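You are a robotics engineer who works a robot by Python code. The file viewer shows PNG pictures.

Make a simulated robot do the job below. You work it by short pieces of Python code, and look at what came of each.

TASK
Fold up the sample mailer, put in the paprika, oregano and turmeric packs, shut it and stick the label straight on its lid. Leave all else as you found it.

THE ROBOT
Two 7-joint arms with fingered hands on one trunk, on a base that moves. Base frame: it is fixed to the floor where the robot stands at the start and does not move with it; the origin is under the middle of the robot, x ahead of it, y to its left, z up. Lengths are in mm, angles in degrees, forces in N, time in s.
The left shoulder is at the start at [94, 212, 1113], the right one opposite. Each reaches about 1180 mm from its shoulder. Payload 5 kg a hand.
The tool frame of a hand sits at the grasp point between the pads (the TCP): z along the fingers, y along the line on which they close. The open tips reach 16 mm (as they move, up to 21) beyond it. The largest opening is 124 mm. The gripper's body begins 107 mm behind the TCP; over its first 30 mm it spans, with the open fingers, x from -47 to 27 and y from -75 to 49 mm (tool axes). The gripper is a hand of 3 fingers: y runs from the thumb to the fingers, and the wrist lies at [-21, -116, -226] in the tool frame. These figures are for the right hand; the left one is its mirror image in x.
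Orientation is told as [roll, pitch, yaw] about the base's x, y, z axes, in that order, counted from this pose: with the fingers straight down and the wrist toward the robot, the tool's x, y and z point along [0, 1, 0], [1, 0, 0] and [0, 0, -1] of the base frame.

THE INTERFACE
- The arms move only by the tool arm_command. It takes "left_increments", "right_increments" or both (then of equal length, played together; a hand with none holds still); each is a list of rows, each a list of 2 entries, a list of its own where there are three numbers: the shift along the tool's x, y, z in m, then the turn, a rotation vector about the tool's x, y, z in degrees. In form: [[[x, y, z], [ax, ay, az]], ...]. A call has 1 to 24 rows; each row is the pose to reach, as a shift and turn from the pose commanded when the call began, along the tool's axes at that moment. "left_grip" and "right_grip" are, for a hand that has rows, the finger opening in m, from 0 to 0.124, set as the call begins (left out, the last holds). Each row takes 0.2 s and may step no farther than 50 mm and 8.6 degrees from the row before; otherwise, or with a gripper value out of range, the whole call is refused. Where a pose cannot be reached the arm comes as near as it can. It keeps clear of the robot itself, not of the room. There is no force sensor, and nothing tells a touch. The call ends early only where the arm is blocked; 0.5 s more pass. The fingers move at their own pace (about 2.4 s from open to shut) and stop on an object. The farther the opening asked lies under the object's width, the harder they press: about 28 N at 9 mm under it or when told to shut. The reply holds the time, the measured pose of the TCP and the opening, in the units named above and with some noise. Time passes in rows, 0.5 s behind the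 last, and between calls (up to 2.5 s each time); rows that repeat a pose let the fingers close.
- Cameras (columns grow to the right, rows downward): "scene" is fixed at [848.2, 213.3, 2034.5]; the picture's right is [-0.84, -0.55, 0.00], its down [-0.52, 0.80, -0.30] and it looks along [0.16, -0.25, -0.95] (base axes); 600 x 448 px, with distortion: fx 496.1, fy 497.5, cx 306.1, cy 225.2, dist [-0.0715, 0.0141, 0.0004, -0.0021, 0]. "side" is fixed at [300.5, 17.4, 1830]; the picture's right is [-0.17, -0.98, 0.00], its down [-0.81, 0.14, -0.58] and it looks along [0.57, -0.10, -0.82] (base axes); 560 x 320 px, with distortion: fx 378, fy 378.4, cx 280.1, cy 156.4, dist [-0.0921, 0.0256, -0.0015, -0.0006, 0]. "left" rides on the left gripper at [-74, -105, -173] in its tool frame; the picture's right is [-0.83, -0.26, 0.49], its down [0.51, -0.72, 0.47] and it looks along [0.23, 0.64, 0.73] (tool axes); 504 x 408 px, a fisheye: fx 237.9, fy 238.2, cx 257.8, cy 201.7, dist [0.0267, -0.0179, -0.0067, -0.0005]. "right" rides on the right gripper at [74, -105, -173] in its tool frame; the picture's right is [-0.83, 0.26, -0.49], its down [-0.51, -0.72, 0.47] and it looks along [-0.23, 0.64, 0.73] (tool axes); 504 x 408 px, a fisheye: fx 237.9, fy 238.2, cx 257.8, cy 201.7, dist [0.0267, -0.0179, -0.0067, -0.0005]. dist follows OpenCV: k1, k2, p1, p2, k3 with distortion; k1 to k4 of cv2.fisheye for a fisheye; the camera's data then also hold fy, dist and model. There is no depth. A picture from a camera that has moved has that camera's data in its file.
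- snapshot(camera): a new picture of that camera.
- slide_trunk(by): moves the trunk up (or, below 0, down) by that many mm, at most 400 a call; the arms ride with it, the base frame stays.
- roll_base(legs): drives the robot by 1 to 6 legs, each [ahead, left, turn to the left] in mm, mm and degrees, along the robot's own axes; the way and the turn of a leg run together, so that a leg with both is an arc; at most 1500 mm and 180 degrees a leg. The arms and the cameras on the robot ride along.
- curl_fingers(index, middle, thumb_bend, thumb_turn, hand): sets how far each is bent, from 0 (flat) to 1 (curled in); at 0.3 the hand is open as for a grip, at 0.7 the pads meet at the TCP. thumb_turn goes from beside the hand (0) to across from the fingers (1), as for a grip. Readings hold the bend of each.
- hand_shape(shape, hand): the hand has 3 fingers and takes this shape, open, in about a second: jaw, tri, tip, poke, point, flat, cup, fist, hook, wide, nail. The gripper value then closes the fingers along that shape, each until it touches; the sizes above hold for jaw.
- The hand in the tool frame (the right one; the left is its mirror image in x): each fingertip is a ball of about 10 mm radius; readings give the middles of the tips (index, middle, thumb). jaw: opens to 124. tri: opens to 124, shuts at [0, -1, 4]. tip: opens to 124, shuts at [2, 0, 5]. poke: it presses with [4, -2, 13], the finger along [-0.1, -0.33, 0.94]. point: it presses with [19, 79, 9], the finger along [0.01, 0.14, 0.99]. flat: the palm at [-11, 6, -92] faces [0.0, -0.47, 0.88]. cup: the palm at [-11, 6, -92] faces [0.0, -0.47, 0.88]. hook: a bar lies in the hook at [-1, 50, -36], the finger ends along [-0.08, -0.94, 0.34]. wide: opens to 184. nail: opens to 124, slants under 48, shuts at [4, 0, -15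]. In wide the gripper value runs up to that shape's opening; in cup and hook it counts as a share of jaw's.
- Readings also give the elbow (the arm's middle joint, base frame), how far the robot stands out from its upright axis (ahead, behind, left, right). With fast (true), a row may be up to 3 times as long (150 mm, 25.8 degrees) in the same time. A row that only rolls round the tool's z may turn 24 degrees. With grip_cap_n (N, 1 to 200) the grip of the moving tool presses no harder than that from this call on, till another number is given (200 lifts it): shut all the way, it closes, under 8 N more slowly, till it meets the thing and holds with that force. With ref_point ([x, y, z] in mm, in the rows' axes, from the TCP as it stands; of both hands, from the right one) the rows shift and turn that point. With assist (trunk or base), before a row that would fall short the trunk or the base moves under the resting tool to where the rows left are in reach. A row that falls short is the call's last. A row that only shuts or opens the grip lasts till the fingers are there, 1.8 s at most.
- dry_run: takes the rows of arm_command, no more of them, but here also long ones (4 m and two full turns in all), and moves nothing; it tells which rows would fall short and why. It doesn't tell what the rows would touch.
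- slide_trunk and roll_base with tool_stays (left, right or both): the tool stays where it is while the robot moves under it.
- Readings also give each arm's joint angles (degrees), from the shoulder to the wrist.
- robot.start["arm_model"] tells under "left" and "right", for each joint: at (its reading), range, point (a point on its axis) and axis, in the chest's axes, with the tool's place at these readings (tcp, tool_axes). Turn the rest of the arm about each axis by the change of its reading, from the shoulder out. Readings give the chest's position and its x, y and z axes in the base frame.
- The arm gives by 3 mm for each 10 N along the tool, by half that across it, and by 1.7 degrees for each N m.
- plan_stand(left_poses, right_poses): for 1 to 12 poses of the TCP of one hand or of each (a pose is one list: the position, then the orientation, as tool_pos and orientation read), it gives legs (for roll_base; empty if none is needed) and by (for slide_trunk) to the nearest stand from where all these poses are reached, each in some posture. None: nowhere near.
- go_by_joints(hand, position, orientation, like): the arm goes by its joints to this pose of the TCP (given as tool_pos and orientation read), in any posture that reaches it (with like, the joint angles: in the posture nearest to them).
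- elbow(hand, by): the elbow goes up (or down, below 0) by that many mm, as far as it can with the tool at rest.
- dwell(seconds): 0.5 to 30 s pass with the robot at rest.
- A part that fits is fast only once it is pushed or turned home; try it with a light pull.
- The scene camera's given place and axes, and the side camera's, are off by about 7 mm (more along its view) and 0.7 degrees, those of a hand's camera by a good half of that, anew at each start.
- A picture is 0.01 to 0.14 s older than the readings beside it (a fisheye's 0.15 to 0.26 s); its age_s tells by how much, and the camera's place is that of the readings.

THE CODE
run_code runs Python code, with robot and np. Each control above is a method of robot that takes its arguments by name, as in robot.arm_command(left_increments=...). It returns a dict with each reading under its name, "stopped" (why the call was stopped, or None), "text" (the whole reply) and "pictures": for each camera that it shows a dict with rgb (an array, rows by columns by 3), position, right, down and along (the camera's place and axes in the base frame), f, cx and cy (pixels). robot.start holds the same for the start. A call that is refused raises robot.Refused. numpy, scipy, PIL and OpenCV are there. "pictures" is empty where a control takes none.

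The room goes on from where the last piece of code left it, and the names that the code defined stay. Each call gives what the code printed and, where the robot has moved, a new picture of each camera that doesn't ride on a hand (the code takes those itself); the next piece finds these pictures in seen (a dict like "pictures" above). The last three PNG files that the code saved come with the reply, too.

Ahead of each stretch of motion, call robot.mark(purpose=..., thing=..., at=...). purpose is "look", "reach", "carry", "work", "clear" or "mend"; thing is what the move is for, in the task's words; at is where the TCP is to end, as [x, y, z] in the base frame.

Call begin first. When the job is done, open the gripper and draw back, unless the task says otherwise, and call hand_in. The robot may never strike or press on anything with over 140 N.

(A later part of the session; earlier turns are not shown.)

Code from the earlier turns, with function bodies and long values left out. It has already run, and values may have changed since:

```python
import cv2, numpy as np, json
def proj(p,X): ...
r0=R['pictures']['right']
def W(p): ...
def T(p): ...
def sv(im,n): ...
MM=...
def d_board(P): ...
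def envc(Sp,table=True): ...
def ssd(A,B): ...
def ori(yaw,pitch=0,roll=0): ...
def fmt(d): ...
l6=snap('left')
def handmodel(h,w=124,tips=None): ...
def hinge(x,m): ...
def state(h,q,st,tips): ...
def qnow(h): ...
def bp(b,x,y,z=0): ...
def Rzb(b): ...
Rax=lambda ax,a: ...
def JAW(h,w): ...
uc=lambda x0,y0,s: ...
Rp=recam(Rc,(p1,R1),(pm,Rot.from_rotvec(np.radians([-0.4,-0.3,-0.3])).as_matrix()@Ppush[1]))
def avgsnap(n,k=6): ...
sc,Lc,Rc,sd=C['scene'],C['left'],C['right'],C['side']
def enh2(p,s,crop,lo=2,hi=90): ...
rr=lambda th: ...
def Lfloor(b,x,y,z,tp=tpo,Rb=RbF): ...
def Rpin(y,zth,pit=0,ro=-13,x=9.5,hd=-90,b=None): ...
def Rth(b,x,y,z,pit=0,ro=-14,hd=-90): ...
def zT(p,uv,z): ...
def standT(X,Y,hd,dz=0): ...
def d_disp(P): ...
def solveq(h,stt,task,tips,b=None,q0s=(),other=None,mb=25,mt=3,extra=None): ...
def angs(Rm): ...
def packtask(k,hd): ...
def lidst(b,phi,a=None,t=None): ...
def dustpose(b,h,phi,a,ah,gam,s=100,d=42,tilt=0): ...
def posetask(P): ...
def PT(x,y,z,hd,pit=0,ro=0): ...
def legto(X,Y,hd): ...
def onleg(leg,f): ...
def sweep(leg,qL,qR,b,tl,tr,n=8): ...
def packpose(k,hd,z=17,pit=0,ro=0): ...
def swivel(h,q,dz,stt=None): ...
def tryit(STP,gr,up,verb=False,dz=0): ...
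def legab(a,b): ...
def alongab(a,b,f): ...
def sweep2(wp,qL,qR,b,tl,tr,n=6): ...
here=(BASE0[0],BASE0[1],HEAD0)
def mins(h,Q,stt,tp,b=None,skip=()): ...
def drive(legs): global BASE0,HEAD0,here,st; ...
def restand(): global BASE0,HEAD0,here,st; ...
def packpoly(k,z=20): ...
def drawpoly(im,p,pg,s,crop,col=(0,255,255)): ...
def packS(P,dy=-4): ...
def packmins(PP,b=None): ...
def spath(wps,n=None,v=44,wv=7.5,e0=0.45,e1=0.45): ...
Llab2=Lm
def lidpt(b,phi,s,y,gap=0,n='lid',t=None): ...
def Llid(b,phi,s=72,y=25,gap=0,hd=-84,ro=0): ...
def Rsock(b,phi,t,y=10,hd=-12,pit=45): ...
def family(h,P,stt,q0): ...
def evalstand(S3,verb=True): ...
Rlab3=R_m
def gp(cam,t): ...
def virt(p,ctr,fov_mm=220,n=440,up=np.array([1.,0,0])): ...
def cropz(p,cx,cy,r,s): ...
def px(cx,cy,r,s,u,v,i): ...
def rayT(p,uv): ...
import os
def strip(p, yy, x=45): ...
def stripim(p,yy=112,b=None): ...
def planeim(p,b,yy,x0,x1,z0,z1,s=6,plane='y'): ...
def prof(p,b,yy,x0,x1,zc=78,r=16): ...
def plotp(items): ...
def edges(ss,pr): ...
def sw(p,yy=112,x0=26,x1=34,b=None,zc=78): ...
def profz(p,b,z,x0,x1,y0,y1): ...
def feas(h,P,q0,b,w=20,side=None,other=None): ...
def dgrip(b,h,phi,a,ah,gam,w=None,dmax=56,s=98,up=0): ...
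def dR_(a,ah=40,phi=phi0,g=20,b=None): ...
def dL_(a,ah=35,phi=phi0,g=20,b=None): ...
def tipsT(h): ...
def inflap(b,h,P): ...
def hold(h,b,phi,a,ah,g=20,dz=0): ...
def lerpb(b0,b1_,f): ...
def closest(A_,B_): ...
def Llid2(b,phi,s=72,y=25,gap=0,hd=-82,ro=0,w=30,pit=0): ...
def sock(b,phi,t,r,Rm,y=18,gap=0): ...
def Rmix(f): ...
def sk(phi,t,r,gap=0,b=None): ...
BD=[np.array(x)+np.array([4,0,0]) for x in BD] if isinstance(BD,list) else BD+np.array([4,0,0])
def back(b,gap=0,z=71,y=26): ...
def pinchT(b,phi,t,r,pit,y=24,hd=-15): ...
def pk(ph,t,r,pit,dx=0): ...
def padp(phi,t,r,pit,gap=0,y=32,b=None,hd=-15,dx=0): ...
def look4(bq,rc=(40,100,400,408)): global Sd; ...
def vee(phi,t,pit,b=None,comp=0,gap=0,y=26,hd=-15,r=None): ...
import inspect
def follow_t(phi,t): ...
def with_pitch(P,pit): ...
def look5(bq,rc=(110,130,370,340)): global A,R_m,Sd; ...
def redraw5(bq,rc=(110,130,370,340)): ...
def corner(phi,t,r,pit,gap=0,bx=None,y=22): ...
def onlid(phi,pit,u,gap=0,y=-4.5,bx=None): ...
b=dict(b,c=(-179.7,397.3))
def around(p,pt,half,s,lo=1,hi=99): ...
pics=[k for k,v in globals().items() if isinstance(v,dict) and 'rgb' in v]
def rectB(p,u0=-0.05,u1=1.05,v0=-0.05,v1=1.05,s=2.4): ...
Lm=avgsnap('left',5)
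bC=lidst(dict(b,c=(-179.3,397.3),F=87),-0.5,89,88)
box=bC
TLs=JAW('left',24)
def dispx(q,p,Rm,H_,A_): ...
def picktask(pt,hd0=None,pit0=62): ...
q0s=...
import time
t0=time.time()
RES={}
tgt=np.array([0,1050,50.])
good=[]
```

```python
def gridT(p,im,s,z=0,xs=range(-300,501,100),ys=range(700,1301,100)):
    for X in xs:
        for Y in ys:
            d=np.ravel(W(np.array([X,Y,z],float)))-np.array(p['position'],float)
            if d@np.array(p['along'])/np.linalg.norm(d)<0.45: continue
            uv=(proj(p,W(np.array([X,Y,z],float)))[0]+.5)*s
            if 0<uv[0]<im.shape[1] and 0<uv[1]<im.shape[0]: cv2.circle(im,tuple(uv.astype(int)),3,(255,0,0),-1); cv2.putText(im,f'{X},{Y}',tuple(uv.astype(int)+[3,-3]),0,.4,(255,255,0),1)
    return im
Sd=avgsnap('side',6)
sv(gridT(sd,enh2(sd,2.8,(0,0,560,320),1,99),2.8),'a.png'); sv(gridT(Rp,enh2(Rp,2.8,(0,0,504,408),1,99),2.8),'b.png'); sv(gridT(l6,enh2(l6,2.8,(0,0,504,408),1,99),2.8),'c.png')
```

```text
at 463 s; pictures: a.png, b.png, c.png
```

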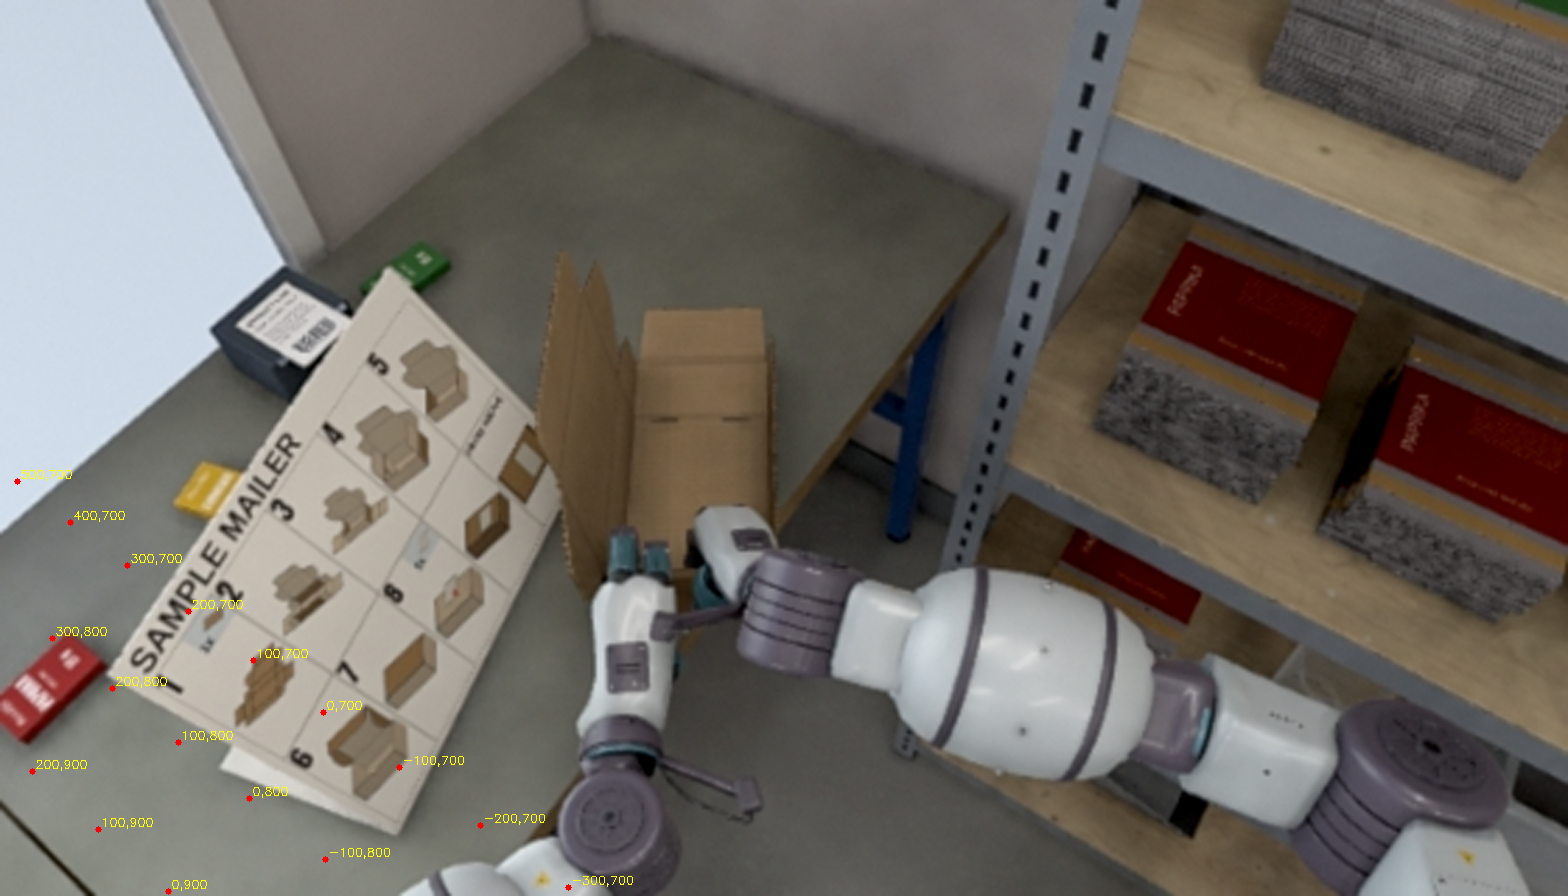

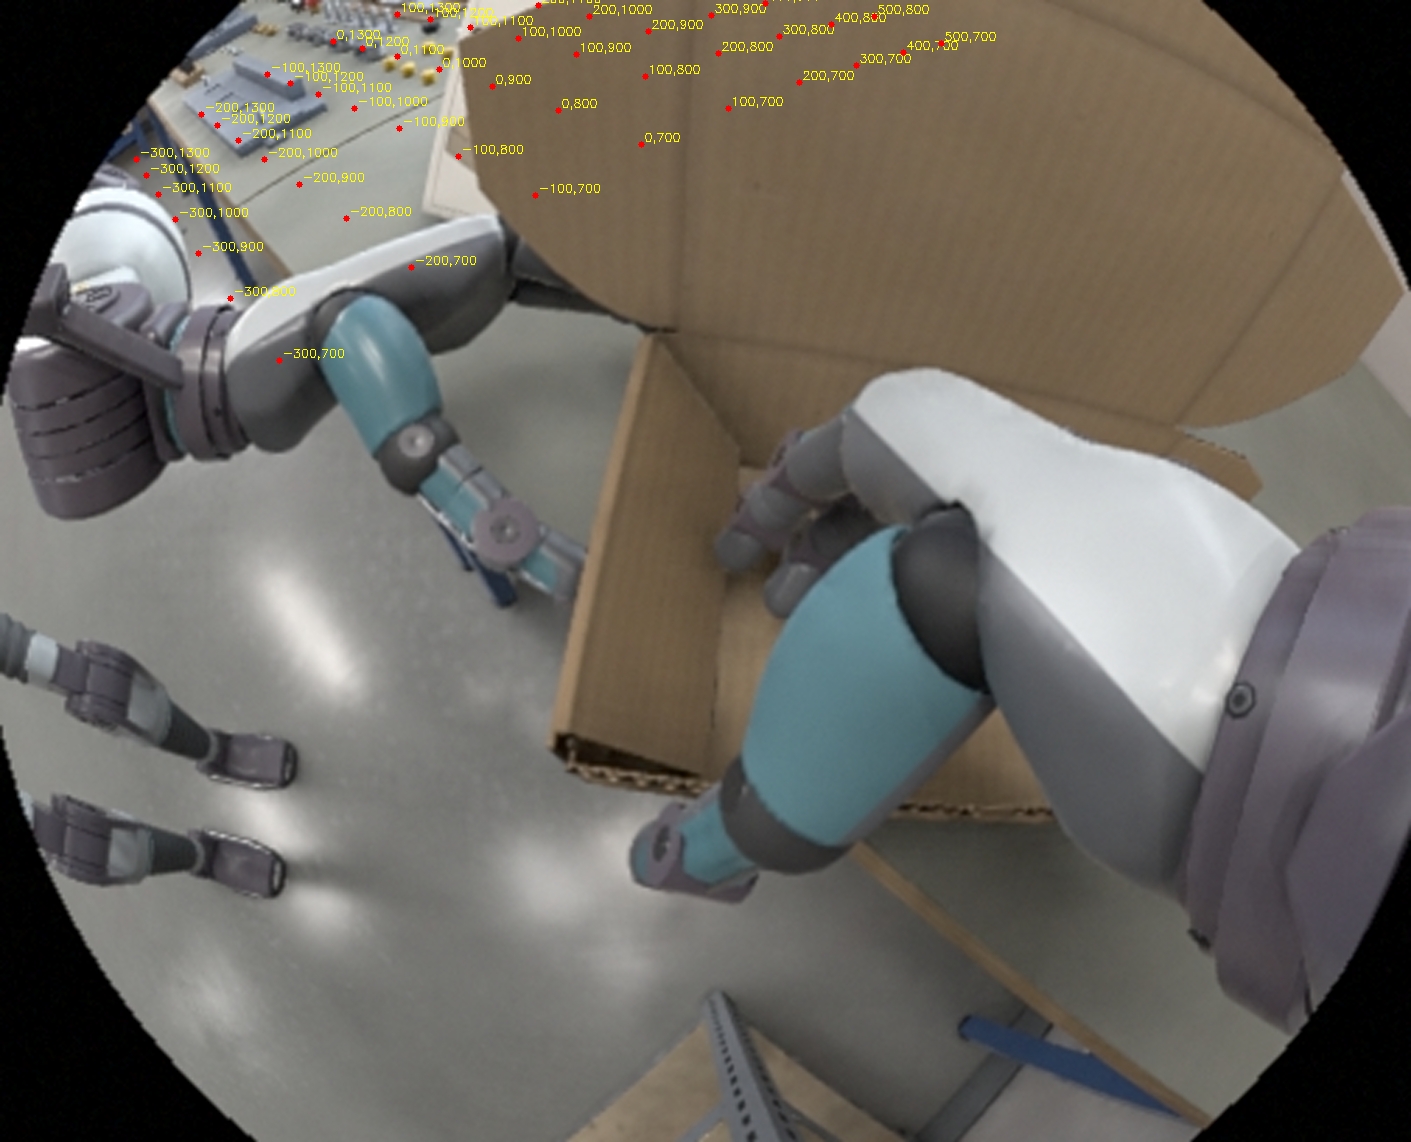

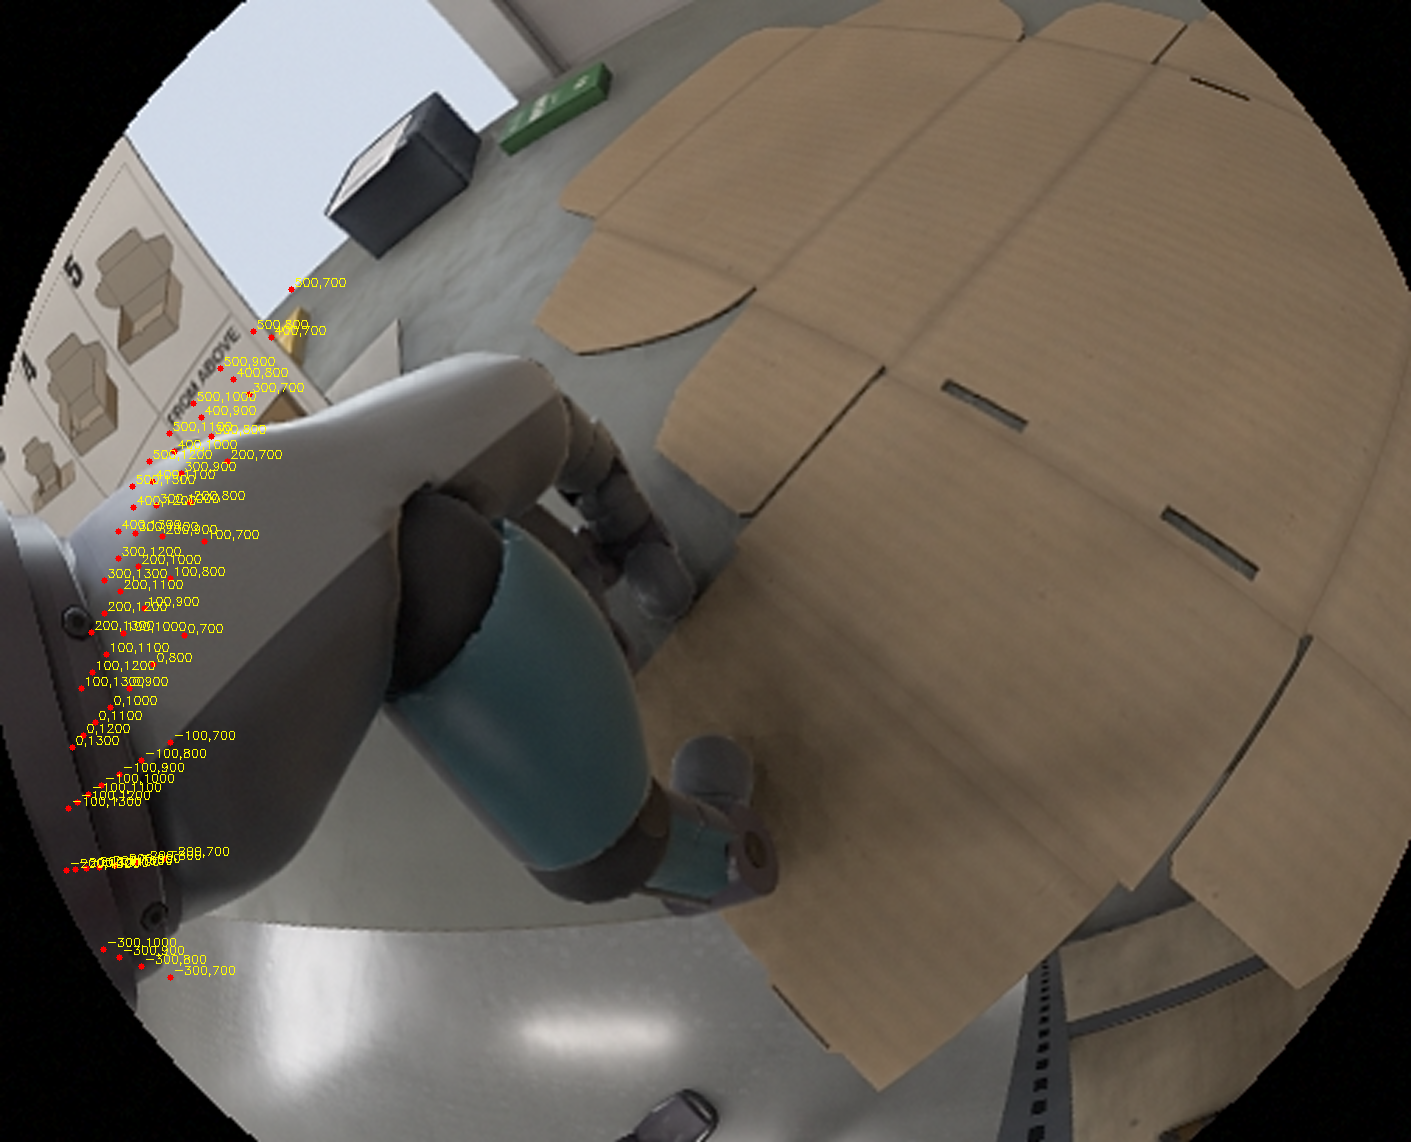

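```python
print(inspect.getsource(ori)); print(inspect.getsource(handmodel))
def famrep(h,P,stt,q0,tips,b=None,other=None,step=2):
    F=family(h,P,stt,q0); rows=[]
    for q in F:
        p,Rm,H_,A_=state(h,q,stt,tips); e=envc(A_[2:]); lim=min((q-MM[h]['rng'][:,0]).min(),(MM[h]['rng'][:,1]-q).min())
        rows.append((A_[8,2],q,e,lim,A_[8,:3],envc(H_),ssd(np.r_[H_,A_[2:]],other) if other is not None else 999))
    rows.sort(key=lambda r:r[0])
    for r in rows[::step]: print('   elb',r[4].round().astype(int).tolist(),r[1].round().astype(int).tolist(),fmt(r[2]),'lim',round(r[3]),'oth',round(r[6]))
    if rows: print('   hand',fmt(rows[0][5]))
for S3 in [(-570,850,-25),(-580,920,-32)]:
  for hd in (-75,-88):
    stt=standT(*S3); print(S3,hd); famrep('left',(np.array([275,415,72.]),ori(hd,61,0)),stt,RES[(-570,900,-25)],TLs)
```

```text
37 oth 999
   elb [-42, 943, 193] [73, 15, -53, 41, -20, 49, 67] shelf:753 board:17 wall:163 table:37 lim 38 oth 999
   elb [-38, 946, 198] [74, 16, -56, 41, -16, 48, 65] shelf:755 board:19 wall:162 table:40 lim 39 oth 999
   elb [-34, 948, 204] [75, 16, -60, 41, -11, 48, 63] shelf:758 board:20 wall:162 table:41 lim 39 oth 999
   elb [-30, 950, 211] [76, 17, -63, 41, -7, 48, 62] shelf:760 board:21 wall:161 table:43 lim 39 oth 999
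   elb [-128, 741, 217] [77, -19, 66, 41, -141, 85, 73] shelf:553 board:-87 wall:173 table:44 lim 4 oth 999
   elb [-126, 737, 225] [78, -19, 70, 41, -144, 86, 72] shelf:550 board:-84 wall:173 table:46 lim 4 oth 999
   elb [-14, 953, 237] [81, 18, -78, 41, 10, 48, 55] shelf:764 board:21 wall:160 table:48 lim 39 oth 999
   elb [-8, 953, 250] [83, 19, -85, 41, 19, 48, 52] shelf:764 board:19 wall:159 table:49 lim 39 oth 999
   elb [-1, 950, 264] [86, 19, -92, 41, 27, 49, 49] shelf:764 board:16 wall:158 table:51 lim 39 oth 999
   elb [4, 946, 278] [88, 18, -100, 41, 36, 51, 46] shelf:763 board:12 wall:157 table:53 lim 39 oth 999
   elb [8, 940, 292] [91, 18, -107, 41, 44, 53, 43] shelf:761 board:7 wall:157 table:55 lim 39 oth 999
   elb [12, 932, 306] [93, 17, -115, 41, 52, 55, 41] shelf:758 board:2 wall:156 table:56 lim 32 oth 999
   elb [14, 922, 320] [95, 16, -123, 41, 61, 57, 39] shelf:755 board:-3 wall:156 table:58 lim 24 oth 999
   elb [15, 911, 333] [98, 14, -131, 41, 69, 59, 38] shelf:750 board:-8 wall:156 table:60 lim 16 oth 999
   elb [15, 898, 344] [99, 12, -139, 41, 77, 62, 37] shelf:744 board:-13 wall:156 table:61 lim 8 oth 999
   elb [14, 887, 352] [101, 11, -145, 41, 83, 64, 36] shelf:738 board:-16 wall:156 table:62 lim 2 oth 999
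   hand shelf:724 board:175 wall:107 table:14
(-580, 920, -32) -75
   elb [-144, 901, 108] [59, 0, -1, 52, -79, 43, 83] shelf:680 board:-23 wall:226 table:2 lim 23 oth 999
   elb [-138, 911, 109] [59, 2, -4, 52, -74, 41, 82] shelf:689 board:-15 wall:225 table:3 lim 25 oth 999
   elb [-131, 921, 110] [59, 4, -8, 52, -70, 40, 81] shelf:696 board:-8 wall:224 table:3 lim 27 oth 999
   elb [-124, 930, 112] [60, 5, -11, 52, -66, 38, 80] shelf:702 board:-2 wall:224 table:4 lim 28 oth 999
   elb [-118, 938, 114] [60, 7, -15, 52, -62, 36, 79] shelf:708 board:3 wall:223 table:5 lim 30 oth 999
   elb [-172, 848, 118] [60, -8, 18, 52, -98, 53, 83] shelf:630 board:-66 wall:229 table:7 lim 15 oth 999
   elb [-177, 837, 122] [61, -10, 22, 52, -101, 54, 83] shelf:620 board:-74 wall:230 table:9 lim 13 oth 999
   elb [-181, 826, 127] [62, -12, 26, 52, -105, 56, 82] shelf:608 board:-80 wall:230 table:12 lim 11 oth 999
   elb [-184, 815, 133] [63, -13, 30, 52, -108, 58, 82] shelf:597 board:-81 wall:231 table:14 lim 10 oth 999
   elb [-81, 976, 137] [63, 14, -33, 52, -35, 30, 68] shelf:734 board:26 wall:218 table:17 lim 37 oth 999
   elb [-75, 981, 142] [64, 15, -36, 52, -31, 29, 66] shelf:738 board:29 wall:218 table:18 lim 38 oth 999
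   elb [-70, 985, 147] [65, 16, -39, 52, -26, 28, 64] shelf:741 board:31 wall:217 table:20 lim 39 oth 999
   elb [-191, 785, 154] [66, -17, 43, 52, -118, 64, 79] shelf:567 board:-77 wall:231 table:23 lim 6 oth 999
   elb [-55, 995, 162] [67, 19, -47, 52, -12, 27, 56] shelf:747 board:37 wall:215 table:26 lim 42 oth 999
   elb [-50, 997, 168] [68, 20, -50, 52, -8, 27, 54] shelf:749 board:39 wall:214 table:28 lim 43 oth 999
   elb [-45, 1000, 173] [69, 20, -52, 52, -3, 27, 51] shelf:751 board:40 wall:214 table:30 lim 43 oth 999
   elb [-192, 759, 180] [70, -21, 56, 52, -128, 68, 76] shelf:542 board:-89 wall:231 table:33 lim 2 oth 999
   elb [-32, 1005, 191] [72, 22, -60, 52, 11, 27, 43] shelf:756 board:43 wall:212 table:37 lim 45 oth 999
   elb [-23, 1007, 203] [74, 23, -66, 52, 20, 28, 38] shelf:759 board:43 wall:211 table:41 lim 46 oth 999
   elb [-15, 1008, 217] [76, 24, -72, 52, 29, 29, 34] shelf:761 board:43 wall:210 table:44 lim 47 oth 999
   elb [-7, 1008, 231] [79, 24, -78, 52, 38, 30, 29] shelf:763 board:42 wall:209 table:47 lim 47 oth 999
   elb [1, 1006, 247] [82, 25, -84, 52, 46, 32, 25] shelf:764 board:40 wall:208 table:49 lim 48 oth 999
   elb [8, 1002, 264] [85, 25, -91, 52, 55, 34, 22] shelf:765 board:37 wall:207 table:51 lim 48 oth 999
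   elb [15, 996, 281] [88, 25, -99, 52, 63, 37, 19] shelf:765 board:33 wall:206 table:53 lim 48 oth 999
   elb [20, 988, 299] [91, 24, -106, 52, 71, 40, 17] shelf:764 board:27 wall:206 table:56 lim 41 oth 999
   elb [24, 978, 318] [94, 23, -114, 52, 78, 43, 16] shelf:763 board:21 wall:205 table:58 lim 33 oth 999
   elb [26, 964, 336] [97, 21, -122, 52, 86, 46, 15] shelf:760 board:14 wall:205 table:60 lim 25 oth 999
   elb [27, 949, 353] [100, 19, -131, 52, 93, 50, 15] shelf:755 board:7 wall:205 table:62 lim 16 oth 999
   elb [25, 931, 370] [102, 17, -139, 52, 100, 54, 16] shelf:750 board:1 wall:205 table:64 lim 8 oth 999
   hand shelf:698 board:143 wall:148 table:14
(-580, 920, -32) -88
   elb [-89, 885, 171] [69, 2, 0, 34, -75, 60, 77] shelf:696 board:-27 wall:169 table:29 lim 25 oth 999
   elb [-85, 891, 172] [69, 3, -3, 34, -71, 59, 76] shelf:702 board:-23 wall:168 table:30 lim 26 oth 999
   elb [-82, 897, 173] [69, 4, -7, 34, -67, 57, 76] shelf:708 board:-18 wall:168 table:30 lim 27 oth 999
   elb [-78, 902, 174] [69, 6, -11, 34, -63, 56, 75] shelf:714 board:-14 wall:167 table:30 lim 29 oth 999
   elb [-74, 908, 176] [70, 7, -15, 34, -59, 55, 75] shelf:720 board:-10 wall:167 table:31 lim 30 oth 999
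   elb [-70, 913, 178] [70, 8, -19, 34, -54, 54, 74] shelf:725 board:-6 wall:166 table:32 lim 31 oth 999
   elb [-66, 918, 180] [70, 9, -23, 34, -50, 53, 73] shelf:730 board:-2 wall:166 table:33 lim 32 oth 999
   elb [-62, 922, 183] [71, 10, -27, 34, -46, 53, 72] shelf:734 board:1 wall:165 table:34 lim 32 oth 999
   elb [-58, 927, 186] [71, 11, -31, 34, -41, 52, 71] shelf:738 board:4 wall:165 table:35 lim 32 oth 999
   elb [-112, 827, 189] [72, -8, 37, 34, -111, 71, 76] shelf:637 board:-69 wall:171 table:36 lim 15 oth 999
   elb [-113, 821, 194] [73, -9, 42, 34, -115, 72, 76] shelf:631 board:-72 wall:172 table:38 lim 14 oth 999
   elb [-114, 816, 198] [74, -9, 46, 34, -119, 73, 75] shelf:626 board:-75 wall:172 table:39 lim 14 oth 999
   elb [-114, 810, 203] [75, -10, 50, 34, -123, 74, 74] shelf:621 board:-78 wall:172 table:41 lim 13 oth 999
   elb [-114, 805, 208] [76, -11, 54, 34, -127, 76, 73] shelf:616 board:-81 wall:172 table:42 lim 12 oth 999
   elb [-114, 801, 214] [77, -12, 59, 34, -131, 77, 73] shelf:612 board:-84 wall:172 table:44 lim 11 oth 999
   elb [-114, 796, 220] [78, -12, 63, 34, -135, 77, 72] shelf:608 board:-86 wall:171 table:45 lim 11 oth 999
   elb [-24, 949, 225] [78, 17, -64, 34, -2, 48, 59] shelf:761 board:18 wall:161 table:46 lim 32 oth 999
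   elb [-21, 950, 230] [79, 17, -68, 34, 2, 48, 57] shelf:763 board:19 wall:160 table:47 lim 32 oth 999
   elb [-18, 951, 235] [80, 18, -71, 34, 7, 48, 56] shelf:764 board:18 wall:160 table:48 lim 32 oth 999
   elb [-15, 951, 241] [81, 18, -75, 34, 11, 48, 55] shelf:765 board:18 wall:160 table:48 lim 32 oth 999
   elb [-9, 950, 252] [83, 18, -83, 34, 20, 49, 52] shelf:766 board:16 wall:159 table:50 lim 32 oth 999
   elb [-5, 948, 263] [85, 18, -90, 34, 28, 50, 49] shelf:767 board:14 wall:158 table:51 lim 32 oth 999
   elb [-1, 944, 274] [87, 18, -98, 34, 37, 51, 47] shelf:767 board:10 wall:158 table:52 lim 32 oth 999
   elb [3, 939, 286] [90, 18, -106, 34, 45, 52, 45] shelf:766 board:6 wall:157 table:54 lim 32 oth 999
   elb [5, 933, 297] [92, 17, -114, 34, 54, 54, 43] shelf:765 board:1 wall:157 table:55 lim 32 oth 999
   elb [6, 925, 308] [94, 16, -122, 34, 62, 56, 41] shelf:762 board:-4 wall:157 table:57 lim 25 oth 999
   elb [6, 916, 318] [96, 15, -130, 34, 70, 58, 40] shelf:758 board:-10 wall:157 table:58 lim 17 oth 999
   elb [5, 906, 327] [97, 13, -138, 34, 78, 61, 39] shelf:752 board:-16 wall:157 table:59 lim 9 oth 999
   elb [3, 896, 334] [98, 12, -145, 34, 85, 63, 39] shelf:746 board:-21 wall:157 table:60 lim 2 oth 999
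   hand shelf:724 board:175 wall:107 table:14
at 463 s; pictures: none, as the robot has not moved
```

```python
for n in 'abc':
    if os.path.exists(n+'.png'): os.remove(n+'.png')
def drawB(p,im,s,c):
    e1=BD[1]-BD[0]; e2=BD[2]-BD[0]; pg=np.array([BD[0],BD[1],BD[1]+e2,BD[2]])
    for a,b_ in zip(pg,np.roll(pg,-1,0)):
        uv=proj(p,W(a+(b_-a)*np.linspace(0,1,20)[:,None])); 
        if abs(uv).max()<2000: cv2.polylines(im,[(((uv-c[:2]+.5)*s)*16).astype(np.int32)],False,(0,255,255),1,cv2.LINE_AA,4)
    return im
c=(0,80,220,320); sv(drawB(Sd,enh2(Sd,5,c,1,99),5,c),'a.png')
c=(0,0,504,408); sv(drawB(Llab2,enh2(Llab2,2.6,c,1,99),2.6,c),'b.png'); sv(drawB(Rlab3,enh2(Rlab3,2.6,c,1,99),2.6,c),'c.png')
```

```text
at 463 s; pictures: a.png, b.png, c.png
```

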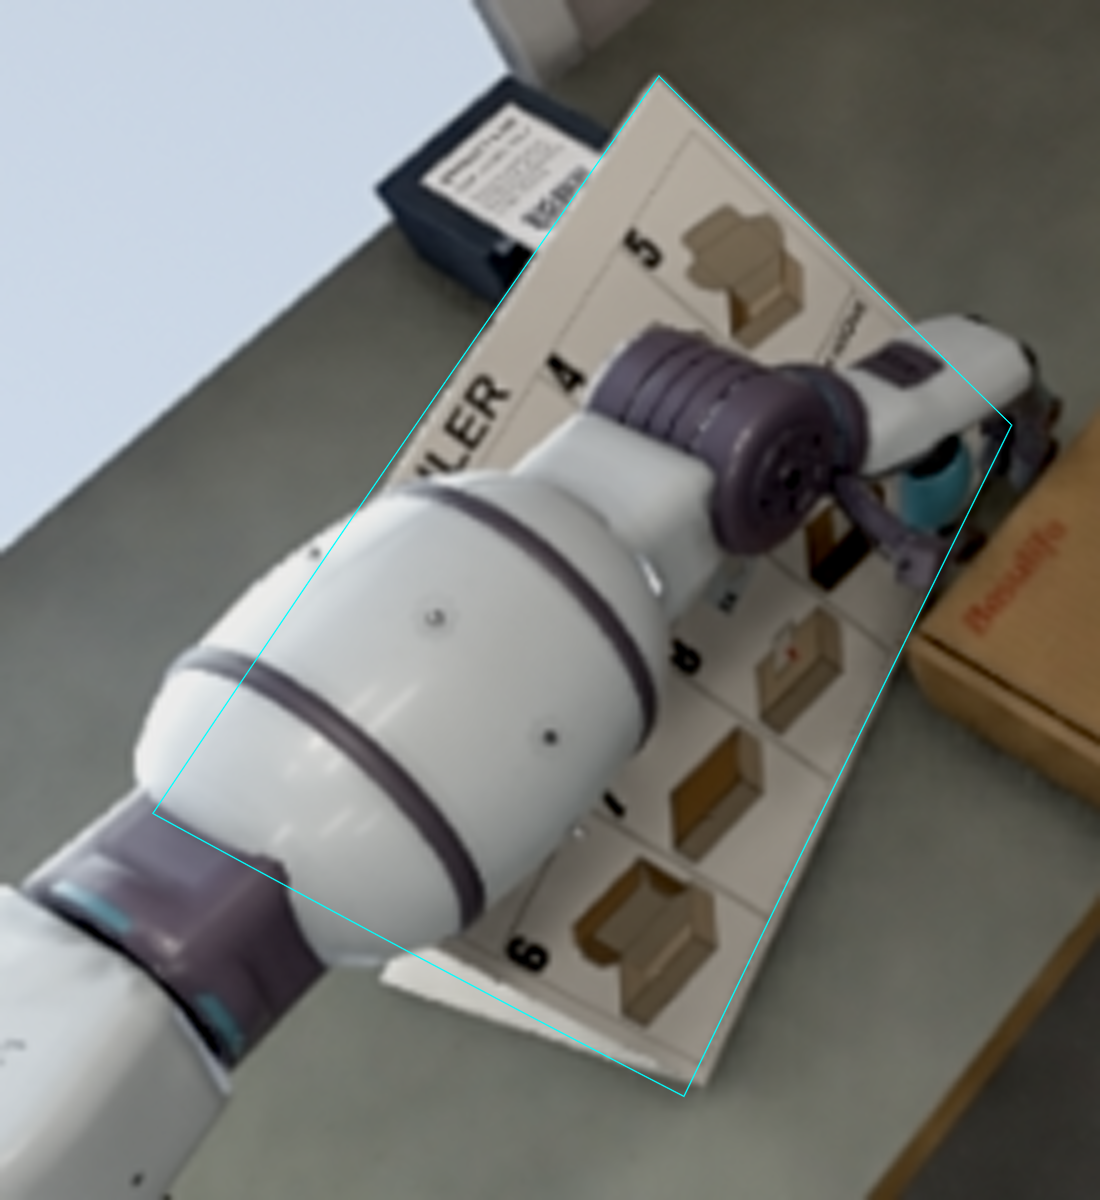

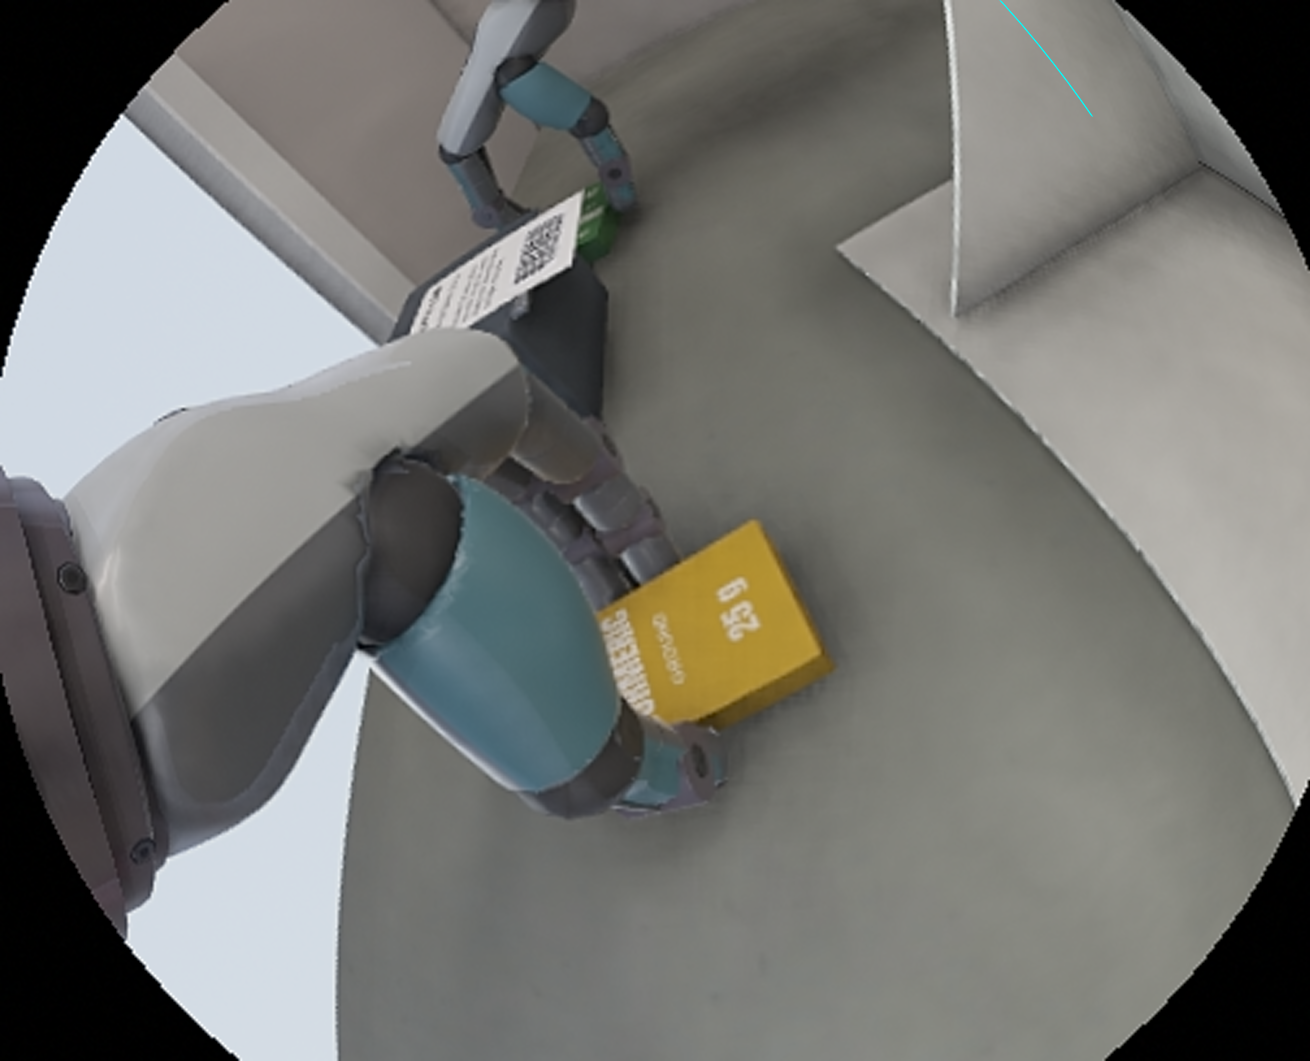

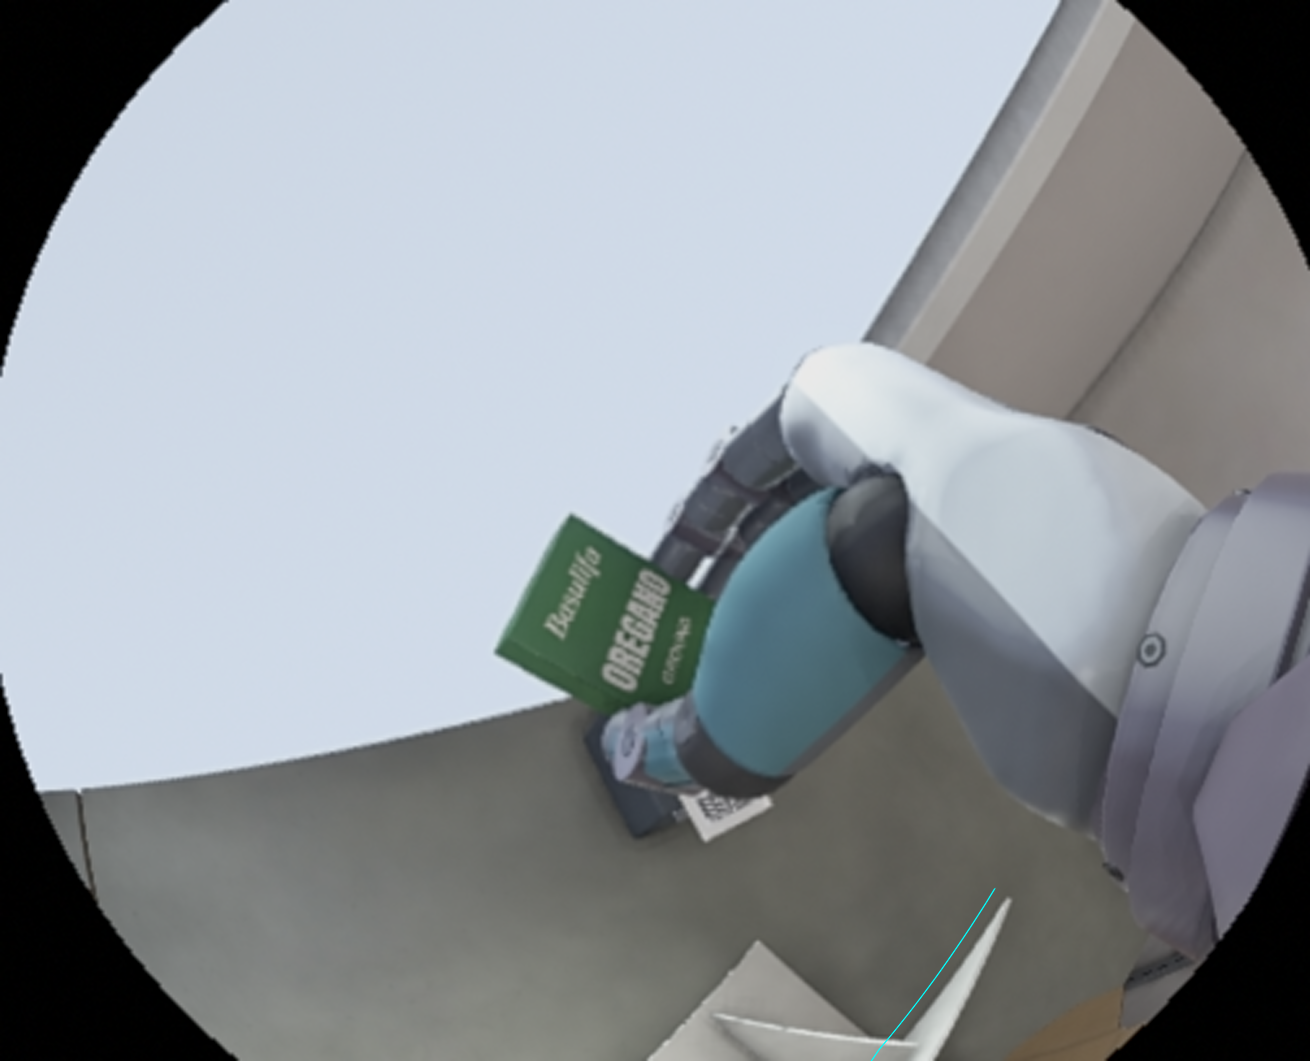

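```python
print(zT(Sd,uc(0,80,5)(705,1085),0),zT(Sd,uc(0,80,5)(385,978),2), zT(Llab2,uc(0,0,2.6)(957,316),3), zT(Llab2,uc(0,0,2.6)(838,247),3), zT(Llab2,uc(0,0,2.6)(1200,163),3))
_db=d_board
e1=BD[1]-BD[0]; e2=BD[2]-BD[0]; eb=np.array([e1[0],e1[1],0]); eb/=np.linalg.norm(eb)
RIB=[]
for f in (0.17,0.83):
    o=BD[0]+f*e2; a=o+eb*185; c_=o+0.85*e1
    for u in np.linspace(0,1,12): RIB.append(a+(c_-a)*u)
RIB=np.array(RIB)
def d_board(P): return np.minimum(_db(P),np.linalg.norm(P[...,None,:]-RIB,axis=-1).min(-1))
for S3 in [(-570,950,-48.6),(-600,955,-48.6),(-570,1020,-48.6),(-570,1020,-58),(-600,1020,-58),(-570,1080,-60),(-540,1020,-55),(-570,960,-38)]:
    stt=standT(*S3); best=[]
    for hd in (-60,-66,-72,-78,-84):
        F=family('left',(np.array([275,412,72.]),ori(hd,61,0)),stt,RES[(-570,900,-25)]); r=[]
        for q in F:
            p,Rm,H_,A_=state('left',q,stt,TLs); lim=min((q-MM['left']['rng'][:,0]).min(),(MM['left']['rng'][:,1]-q).min())
            if lim>10: r.append((envc(np.r_[H_,A_[2:]])['board'],A_[8,2],q))
        if r: m=max(r,key=lambda x:x[0]); ok=[x[1] for x in r if x[0]>30]; best.append(f'{hd}: {m[0]:.0f} z{m[1]:.0f} q4 {m[2][3]:.0f} '+(f'[{min(ok):.0f}-{max(ok):.0f}]' if ok else ''))
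    print(S3,' | '.join(best))
```

```text
[[-136.98487835  746.82752039    0.        ]] [[ 45.0624459  799.68418894   2.        ]] [[123.95911269 471.88630104   3.        ]] [[157.04169643 395.55101611   3.        ]] [[-45.86674227 421.18149918   3.        ]]
(-570, 950, -48.6) -60: 33 z311 q4 74 [286-323] | -66: 49 z301 q4 71 [199-370] | -72: 61 z276 q4 67 [156-392] | -78: 71 z255 q4 63 [131-388] | -84: 77 z231 q4 57 [135-375]
(-600, 955, -48.6) -60: 20 z298 q4 68  | -66: 34 z281 q4 65 [260-292] | -72: 46 z264 q4 60 [198-322] | -78: 53 z235 q4 55 [168-337] | -84: 53 z219 q4 49 [168-316]
(-570, 1020, -48.6) -60: 28 z308 q4 64  | -66: 43 z293 q4 61 [217-326] | -72: 56 z277 q4 57 [170-356] | -78: 65 z248 q4 52 [150-358] | -84: 67 z227 q4 45 [155-342]
(-570, 1020, -58) -60: 37 z325 q4 71 [257-347] | -66: 52 z309 q4 69 [180-382] | -72: 66 z289 q4 65 [144-387] | -78: 77 z261 q4 60 [124-385] | -84: 83 z238 q4 55 [129-374]
(-600, 1020, -58) -60: 24 z305 q4 66  | -66: 39 z292 q4 63 [231-312] | -72: 51 z268 q4 59 [183-342] | -78: 59 z241 q4 54 [158-354] | -84: 60 z227 q4 47 [161-334]
(-570, 1080, -60) -60: 32 z312 q4 64 [290-322] | -66: 49 z301 q4 61 [189-352] | -72: 62 z280 q4 57 [157-372] | -78: 71 z253 q4 52 [141-367] | -84: 76 z234 q4 46 [147-359]
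(-540, 1020, -55) -60: 46 z339 q4 74 [217-397] | -66: 63 z319 q4 71 [158-397] | -72: 78 z303 q4 68 [119-388] | -78: 89 z274 q4 64 [104-391] | -84: 98 z251 q4 59 [108-383]
(-570, 960, -38) -60: 21 z297 q4 64  | -66: 36 z287 q4 61 [253-299] | -72: 48 z266 q4 57 [193-316] | -78: 55 z236 q4 51 [167-330] | -84: 53 z217 q4 44 [171-309]
at 463 s; pictures: none, as the robot has not moved
```

```python
SN=(-570,965,here[2]); stN=standT(*SN); HDL=-80
TL0=np.array([[-8,10,5],[16,10,5],[0,-11,4.]])
# label frame: origin centre, x to far end; pinch (TCP+4.5z) at (-43,+23)
def Lplace(tau,dz=0,bx=None,grip=(-43,22),hd=HDL,y0=-18,x0=1):
    bx=bx or box; Rl=Rzb(bx)@Rax('x',tau); edge=bp(bx,x0,y0-39,80+dz); Rm=Rl@ori(hd,90,0)
    return edge+Rl@[grip[0],39+grip[1],0]-Rm@[0,0,4.5],Rm
PL=Lplace(28); print(PL[0].round(),np.round(angs(PL[1])))
famrep('left',PL,stN,np.array([70,50,-70,105,60,10,10.]),TL0,step=3)
for hd,pit in [(-8,1),(-25,15),(-45,20)]:
    Rm=ori(hd,pit,0); PR=(bp(box,-2,-52,93),Rm); print(hd,pit); famrep('right',PR,stN,qnow('right'),JAW('right',60),step=3)
```

```text
[-222.  398.  111.] [-81.  62.  -5.]
   elb [-371, 1053, -22] [18, 1, -23, 115, 36, -16, -37] shelf:511 board:92 wall:667 table:-6 lim 24 oth 999
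   elb [-394, 1045, -22] [17, -2, -21, 115, 42, -18, -46] shelf:509 board:99 wall:670 table:4 lim 21 oth 999
   elb [-408, 1039, -21] [16, -3, -20, 115, 45, -19, -51] shelf:508 board:103 wall:672 table:9 lim 20 oth 999
   elb [-422, 1033, -19] [15, -5, -19, 115, 48, -21, -55] shelf:507 board:106 wall:674 table:13 lim 18 oth 999
   elb [-305, 1070, -17] [22, 9, -30, 115, 6, -13, -2] shelf:515 board:73 wall:645 table:-34 lim 29 oth 999
   elb [-291, 1072, -15] [23, 10, -32, 115, -2, -12, 7] shelf:516 board:69 wall:640 table:-43 lim 29 oth 999
   elb [-277, 1075, -12] [24, 12, -33, 115, -9, -13, 16] shelf:517 board:66 wall:633 table:-52 lim 29 oth 999
   elb [-263, 1077, -8] [25, 14, -35, 115, -17, -13, 25] shelf:518 board:62 wall:626 table:-64 lim 29 oth 999
   elb [-495, 996, -2] [13, -16, -11, 115, 56, -30, -71] shelf:500 board:125 wall:682 table:38 lim 7 oth 999
   elb [-219, 1080, 5] [28, 18, -40, 115, -35, -16, 48] shelf:520 board:51 wall:595 table:-92 lim 29 oth 999
   elb [-529, 973, 12] [12, -21, -8, 115, 58, -35, -77] shelf:496 board:135 wall:687 table:47 lim 2 oth 999
   elb [-170, 1079, 25] [33, 23, -46, 115, -48, -21, 65] shelf:522 board:39 wall:545 table:-72 lim 29 oth 999
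   elb [-123, 1073, 51] [39, 27, -54, 115, -54, -26, 77] shelf:523 board:27 wall:498 table:-46 lim 29 oth 999
   elb [-73, 1060, 86] [47, 32, -63, 115, -58, -33, 86] shelf:524 board:15 wall:448 table:-11 lim 29 oth 999
   elb [-29, 1040, 129] [56, 35, -74, 115, -59, -41, 94] shelf:524 board:5 wall:404 table:30 lim 29 oth 999
   elb [6, 1014, 174] [66, 36, -86, 115, -58, -48, 100] shelf:522 board:-10 wall:367 table:52 lim 29 oth 999
   elb [32, 982, 223] [76, 36, -97, 115, -57, -56, 106] shelf:520 board:-22 wall:340 table:70 lim 29 oth 999
   elb [48, 945, 274] [85, 34, -109, 115, -55, -63, 112] shelf:516 board:-29 wall:323 table:82 lim 29 oth 999
   hand shelf:288 board:108 wall:636 table:49
-8 1
   elb [-540, 598, 45] [46, 1, -1, 106, 25, -100, -28] shelf:177 board:305 wall:606 table:159 lim 15 oth 999
   elb [-576, 565, 49] [47, 7, -6, 106, 31, -97, -22] shelf:169 board:326 wall:602 table:173 lim 18 oth 999
   elb [-627, 515, 69] [48, 17, -14, 106, 38, -91, -14] shelf:154 board:350 wall:595 table:198 lim 24 oth 999
   elb [-670, 465, 103] [52, 26, -23, 106, 45, -85, -6] shelf:137 board:363 wall:584 table:219 lim 30 oth 999
   elb [-704, 421, 148] [57, 34, -34, 106, 51, -77, 1] shelf:120 board:371 wall:567 table:240 lim 38 oth 999
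   elb [-728, 385, 199] [64, 40, -45, 106, 55, -70, 6] shelf:103 board:378 wall:550 table:258 lim 38 oth 999
   elb [-741, 357, 251] [72, 45, -57, 106, 59, -63, 11] shelf:85 board:383 wall:532 table:271 lim 38 oth 999
   elb [-745, 336, 302] [81, 48, -69, 106, 62, -56, 16] shelf:65 board:387 wall:512 table:280 lim 38 oth 999
   elb [-744, 322, 351] [91, 50, -82, 106, 64, -50, 20] shelf:51 board:390 wall:498 table:286 lim 38 oth 999
   elb [-737, 313, 400] [101, 50, -95, 106, 66, -44, 24] shelf:42 board:393 wall:489 table:292 lim 38 oth 999
   elb [-724, 309, 448] [110, 49, -108, 106, 68, -38, 28] shelf:38 board:395 wall:485 table:297 lim 38 oth 999
   elb [-705, 310, 499] [120, 46, -120, 106, 69, -31, 33] shelf:39 board:396 wall:486 table:302 lim 27 oth 999
   elb [-679, 317, 549] [128, 42, -132, 106, 68, -23, 39] shelf:48 board:396 wall:495 table:307 lim 15 oth 999
   elb [-647, 330, 595] [134, 36, -142, 106, 65, -16, 48] shelf:62 board:395 wall:509 table:312 lim 5 oth 999
   hand shelf:150 board:133 wall:556 table:79
-25 15
   elb [-589, 649, 10] [37, 2, -2, 115, 19, -82, -15] shelf:218 board:319 wall:661 table:173 lim 25 oth 999
   elb [-547, 686, 12] [37, -6, 3, 115, 15, -85, -22] shelf:223 board:296 wall:666 table:157 lim 17 oth 999
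   elb [-648, 591, 22] [38, 12, -10, 115, 23, -78, -4] shelf:209 board:346 wall:654 table:195 lim 29 oth 999
   elb [-666, 572, 30] [39, 15, -12, 115, 25, -77, -1] shelf:206 board:355 wall:651 table:202 lim 29 oth 999
   elb [-452, 757, 45] [40, -21, 15, 115, 7, -88, -39] shelf:235 board:222 wall:675 table:116 lim 2 oth 999
   elb [-726, 496, 78] [43, 29, -24, 115, 29, -70, 13] shelf:183 board:371 wall:630 table:229 lim 29 oth 999
   elb [-757, 446, 126] [49, 37, -34, 115, 31, -65, 22] shelf:162 board:378 wall:608 table:243 lim 29 oth 999
   elb [-775, 406, 178] [56, 44, -44, 115, 32, -60, 31] shelf:133 board:385 wall:580 table:255 lim 29 oth 999
   elb [-784, 374, 230] [64, 49, -56, 115, 32, -56, 40] shelf:102 board:390 wall:549 table:261 lim 29 oth 999
   elb [-785, 351, 279] [74, 52, -68, 115, 32, -52, 47] shelf:79 board:394 wall:526 table:266 lim 29 oth 999
   elb [-781, 334, 325] [84, 54, -81, 115, 31, -48, 55] shelf:62 board:396 wall:509 table:271 lim 29 oth 999
   elb [-772, 322, 369] [94, 54, -93, 115, 29, -45, 63] shelf:50 board:399 wall:497 table:275 lim 29 oth 999
   elb [-759, 314, 413] [104, 53, -105, 115, 27, -42, 71] shelf:42 board:400 wall:489 table:280 lim 29 oth 999
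   elb [-741, 310, 458] [113, 51, -117, 115, 23, -39, 80] shelf:39 board:401 wall:486 table:284 lim 29 oth 999
   elb [-718, 310, 502] [121, 47, -127, 115, 19, -37, 90] shelf:40 board:401 wall:487 table:287 lim 20 oth 999
   elb [-690, 316, 545] [128, 43, -137, 115, 14, -35, 102] shelf:46 board:401 wall:493 table:291 lim 10 oth 999
   elb [-659, 326, 584] [133, 38, -145, 115, 7, -34, 114] shelf:57 board:400 wall:504 table:294 lim 2 oth 999
   hand shelf:182 board:141 wall:568 table:70
-45 20
   elb [-583, 706, -2] [32, -3, -6, 119, -3, -75, 1] shelf:282 board:288 wall:724 table:158 lim 20 oth 999
   elb [-620, 663, 0] [33, 4, -11, 119, -2, -75, 9] shelf:276 board:304 wall:719 table:169 lim 25 oth 999
   elb [-523, 767, 10] [32, -14, 1, 119, -6, -74, -11] shelf:291 board:257 wall:732 table:137 lim 9 oth 999
   elb [-670, 596, 18] [36, 14, -18, 119, 1, -75, 21] shelf:261 board:326 wall:708 table:187 lim 25 oth 999
   elb [-697, 553, 39] [38, 21, -24, 119, 3, -75, 28] shelf:245 board:332 wall:692 table:200 lim 25 oth 999
   elb [-729, 492, 81] [44, 30, -33, 119, 5, -74, 40] shelf:217 board:340 wall:664 table:215 lim 25 oth 999
   elb [-749, 440, 130] [51, 37, -43, 119, 8, -73, 50] shelf:169 board:347 wall:616 table:227 lim 25 oth 999
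   elb [-758, 399, 183] [59, 43, -54, 119, 9, -72, 60] shelf:127 board:352 wall:574 table:236 lim 25 oth 999
   elb [-759, 367, 236] [69, 47, -66, 119, 11, -70, 68] shelf:95 board:356 wall:542 table:242 lim 25 oth 999
   elb [-754, 343, 286] [79, 49, -78, 119, 12, -69, 76] shelf:71 board:360 wall:518 table:247 lim 25 oth 999
   elb [-743, 326, 336] [89, 50, -91, 119, 13, -67, 84] shelf:54 board:362 wall:501 table:252 lim 25 oth 999
   elb [-728, 314, 386] [99, 49, -103, 119, 13, -65, 92] shelf:43 board:364 wall:490 table:257 lim 25 oth 999
   elb [-706, 308, 438] [109, 47, -115, 119, 13, -64, 100] shelf:38 board:365 wall:485 table:262 lim 25 oth 999
   elb [-677, 309, 491] [119, 43, -127, 119, 14, -62, 109] shelf:40 board:365 wall:487 table:267 lim 20 oth 999
   elb [-639, 319, 546] [127, 37, -138, 119, 13, -60, 119] shelf:51 board:364 wall:498 table:271 lim 9 oth 999
   hand shelf:248 board:151 wall:578 table:66
at 463 s; pictures: none, as the robot has not moved
```

```python
def famrep(h,P,stt,q0,tips,b=None,other=None,step=2,zmin=120):
    F=family(h,P,stt,q0); rows=[]
    for q in F:
        p,Rm,H_,A_=state(h,q,stt,tips); e=envc(A_[2:]); lim=min((q-MM[h]['rng'][:,0]).min(),(MM[h]['rng'][:,1]-q).min())
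        if A_[8,2]>zmin: rows.append((A_[8,2],q,e,lim,A_[8,:3],envc(H_),ssd(np.r_[H_,A_[2:]],other) if other is not None else 999))
    rows.sort(key=lambda r:r[0])
    for r in rows[::step]: print('   elb',r[4].round().astype(int).tolist(),r[1].round().astype(int).tolist(),fmt({k:v for k,v in r[2].items() if v<150}),'lim',round(r[3]),'oth',round(r[6]))
    if rows: print('   hand',fmt(rows[0][5]))
for X in (-827,-760,-700):
    print(X); famrep('left',PL,standT(X,960,here[2]),np.array([85,40,-95,95,-30,-40,90.]),TL0,step=4)
```

```text
-827
   elb [-284, 1092, 132] [49, 39, -47, 97, -95, -11, 137] board:93 table:35 lim 35 oth 999
   elb [-238, 1088, 188] [59, 45, -62, 97, -86, -21, 137] board:87 table:57 lim 35 oth 999
   elb [-205, 1073, 245] [71, 48, -80, 97, -81, -30, 139] board:84 table:77 lim 33 oth 999
   elb [-181, 1049, 301] [84, 48, -97, 97, -76, -39, 142] board:84 table:86 lim 30 oth 999
   elb [-168, 1014, 358] [96, 46, -114, 97, -71, -48, 146] board:88 table:93 lim 26 oth 999
   elb [-166, 968, 415] [107, 40, -131, 97, -66, -58, 151] board:97 table:100 lim 16 oth 999
   elb [-178, 915, 465] [115, 33, -145, 97, -60, -67, 156] board:112 table:106 lim 2 oth 999
   hand shelf:288 board:108 wall:636 table:49
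-760
   elb [-221, 1094, 128] [49, 39, -52, 104, -73, -17, 113] board:72 table:29 lim 40 oth 999
   elb [-173, 1083, 185] [60, 44, -67, 104, -73, -26, 121] board:65 table:56 lim 40 oth 999
   elb [-138, 1062, 243] [72, 46, -84, 104, -71, -36, 127] board:61 table:77 lim 40 oth 999
   elb [-115, 1032, 302] [85, 46, -101, 104, -68, -45, 132] board:61 table:86 lim 40 oth 999
   elb [-103, 992, 362] [98, 43, -118, 104, -64, -54, 137] board:64 table:93 lim 29 oth 999
   elb [-106, 939, 423] [109, 37, -134, 104, -59, -64, 144] board:75 table:101 lim 13 oth 999
   hand shelf:288 board:108 wall:636 table:48
-700
   elb [-165, 1088, 123] [49, 38, -57, 108, -64, -23, 102] board:53 table:25 lim 36 oth 999
   elb [-117, 1071, 180] [60, 43, -72, 108, -66, -32, 112] board:44 table:54 lim 36 oth 999
   elb [-81, 1045, 239] [73, 44, -88, 108, -65, -42, 119] board:40 table:76 lim 36 oth 999
   elb [-58, 1009, 300] [86, 43, -105, 108, -63, -51, 125] board:35 table:86 lim 36 oth 999
   elb [-48, 963, 363] [99, 39, -121, 108, -59, -60, 131] board:38 table:94 lim 26 oth 999
   elb [-56, 904, 427] [109, 32, -136, 108, -54, -70, 138] board:53 table:102 lim 11 oth 999
   hand shelf:288 board:108 wall:636 table:49
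at 463 s; pictures: none, as the robot has not moved
```

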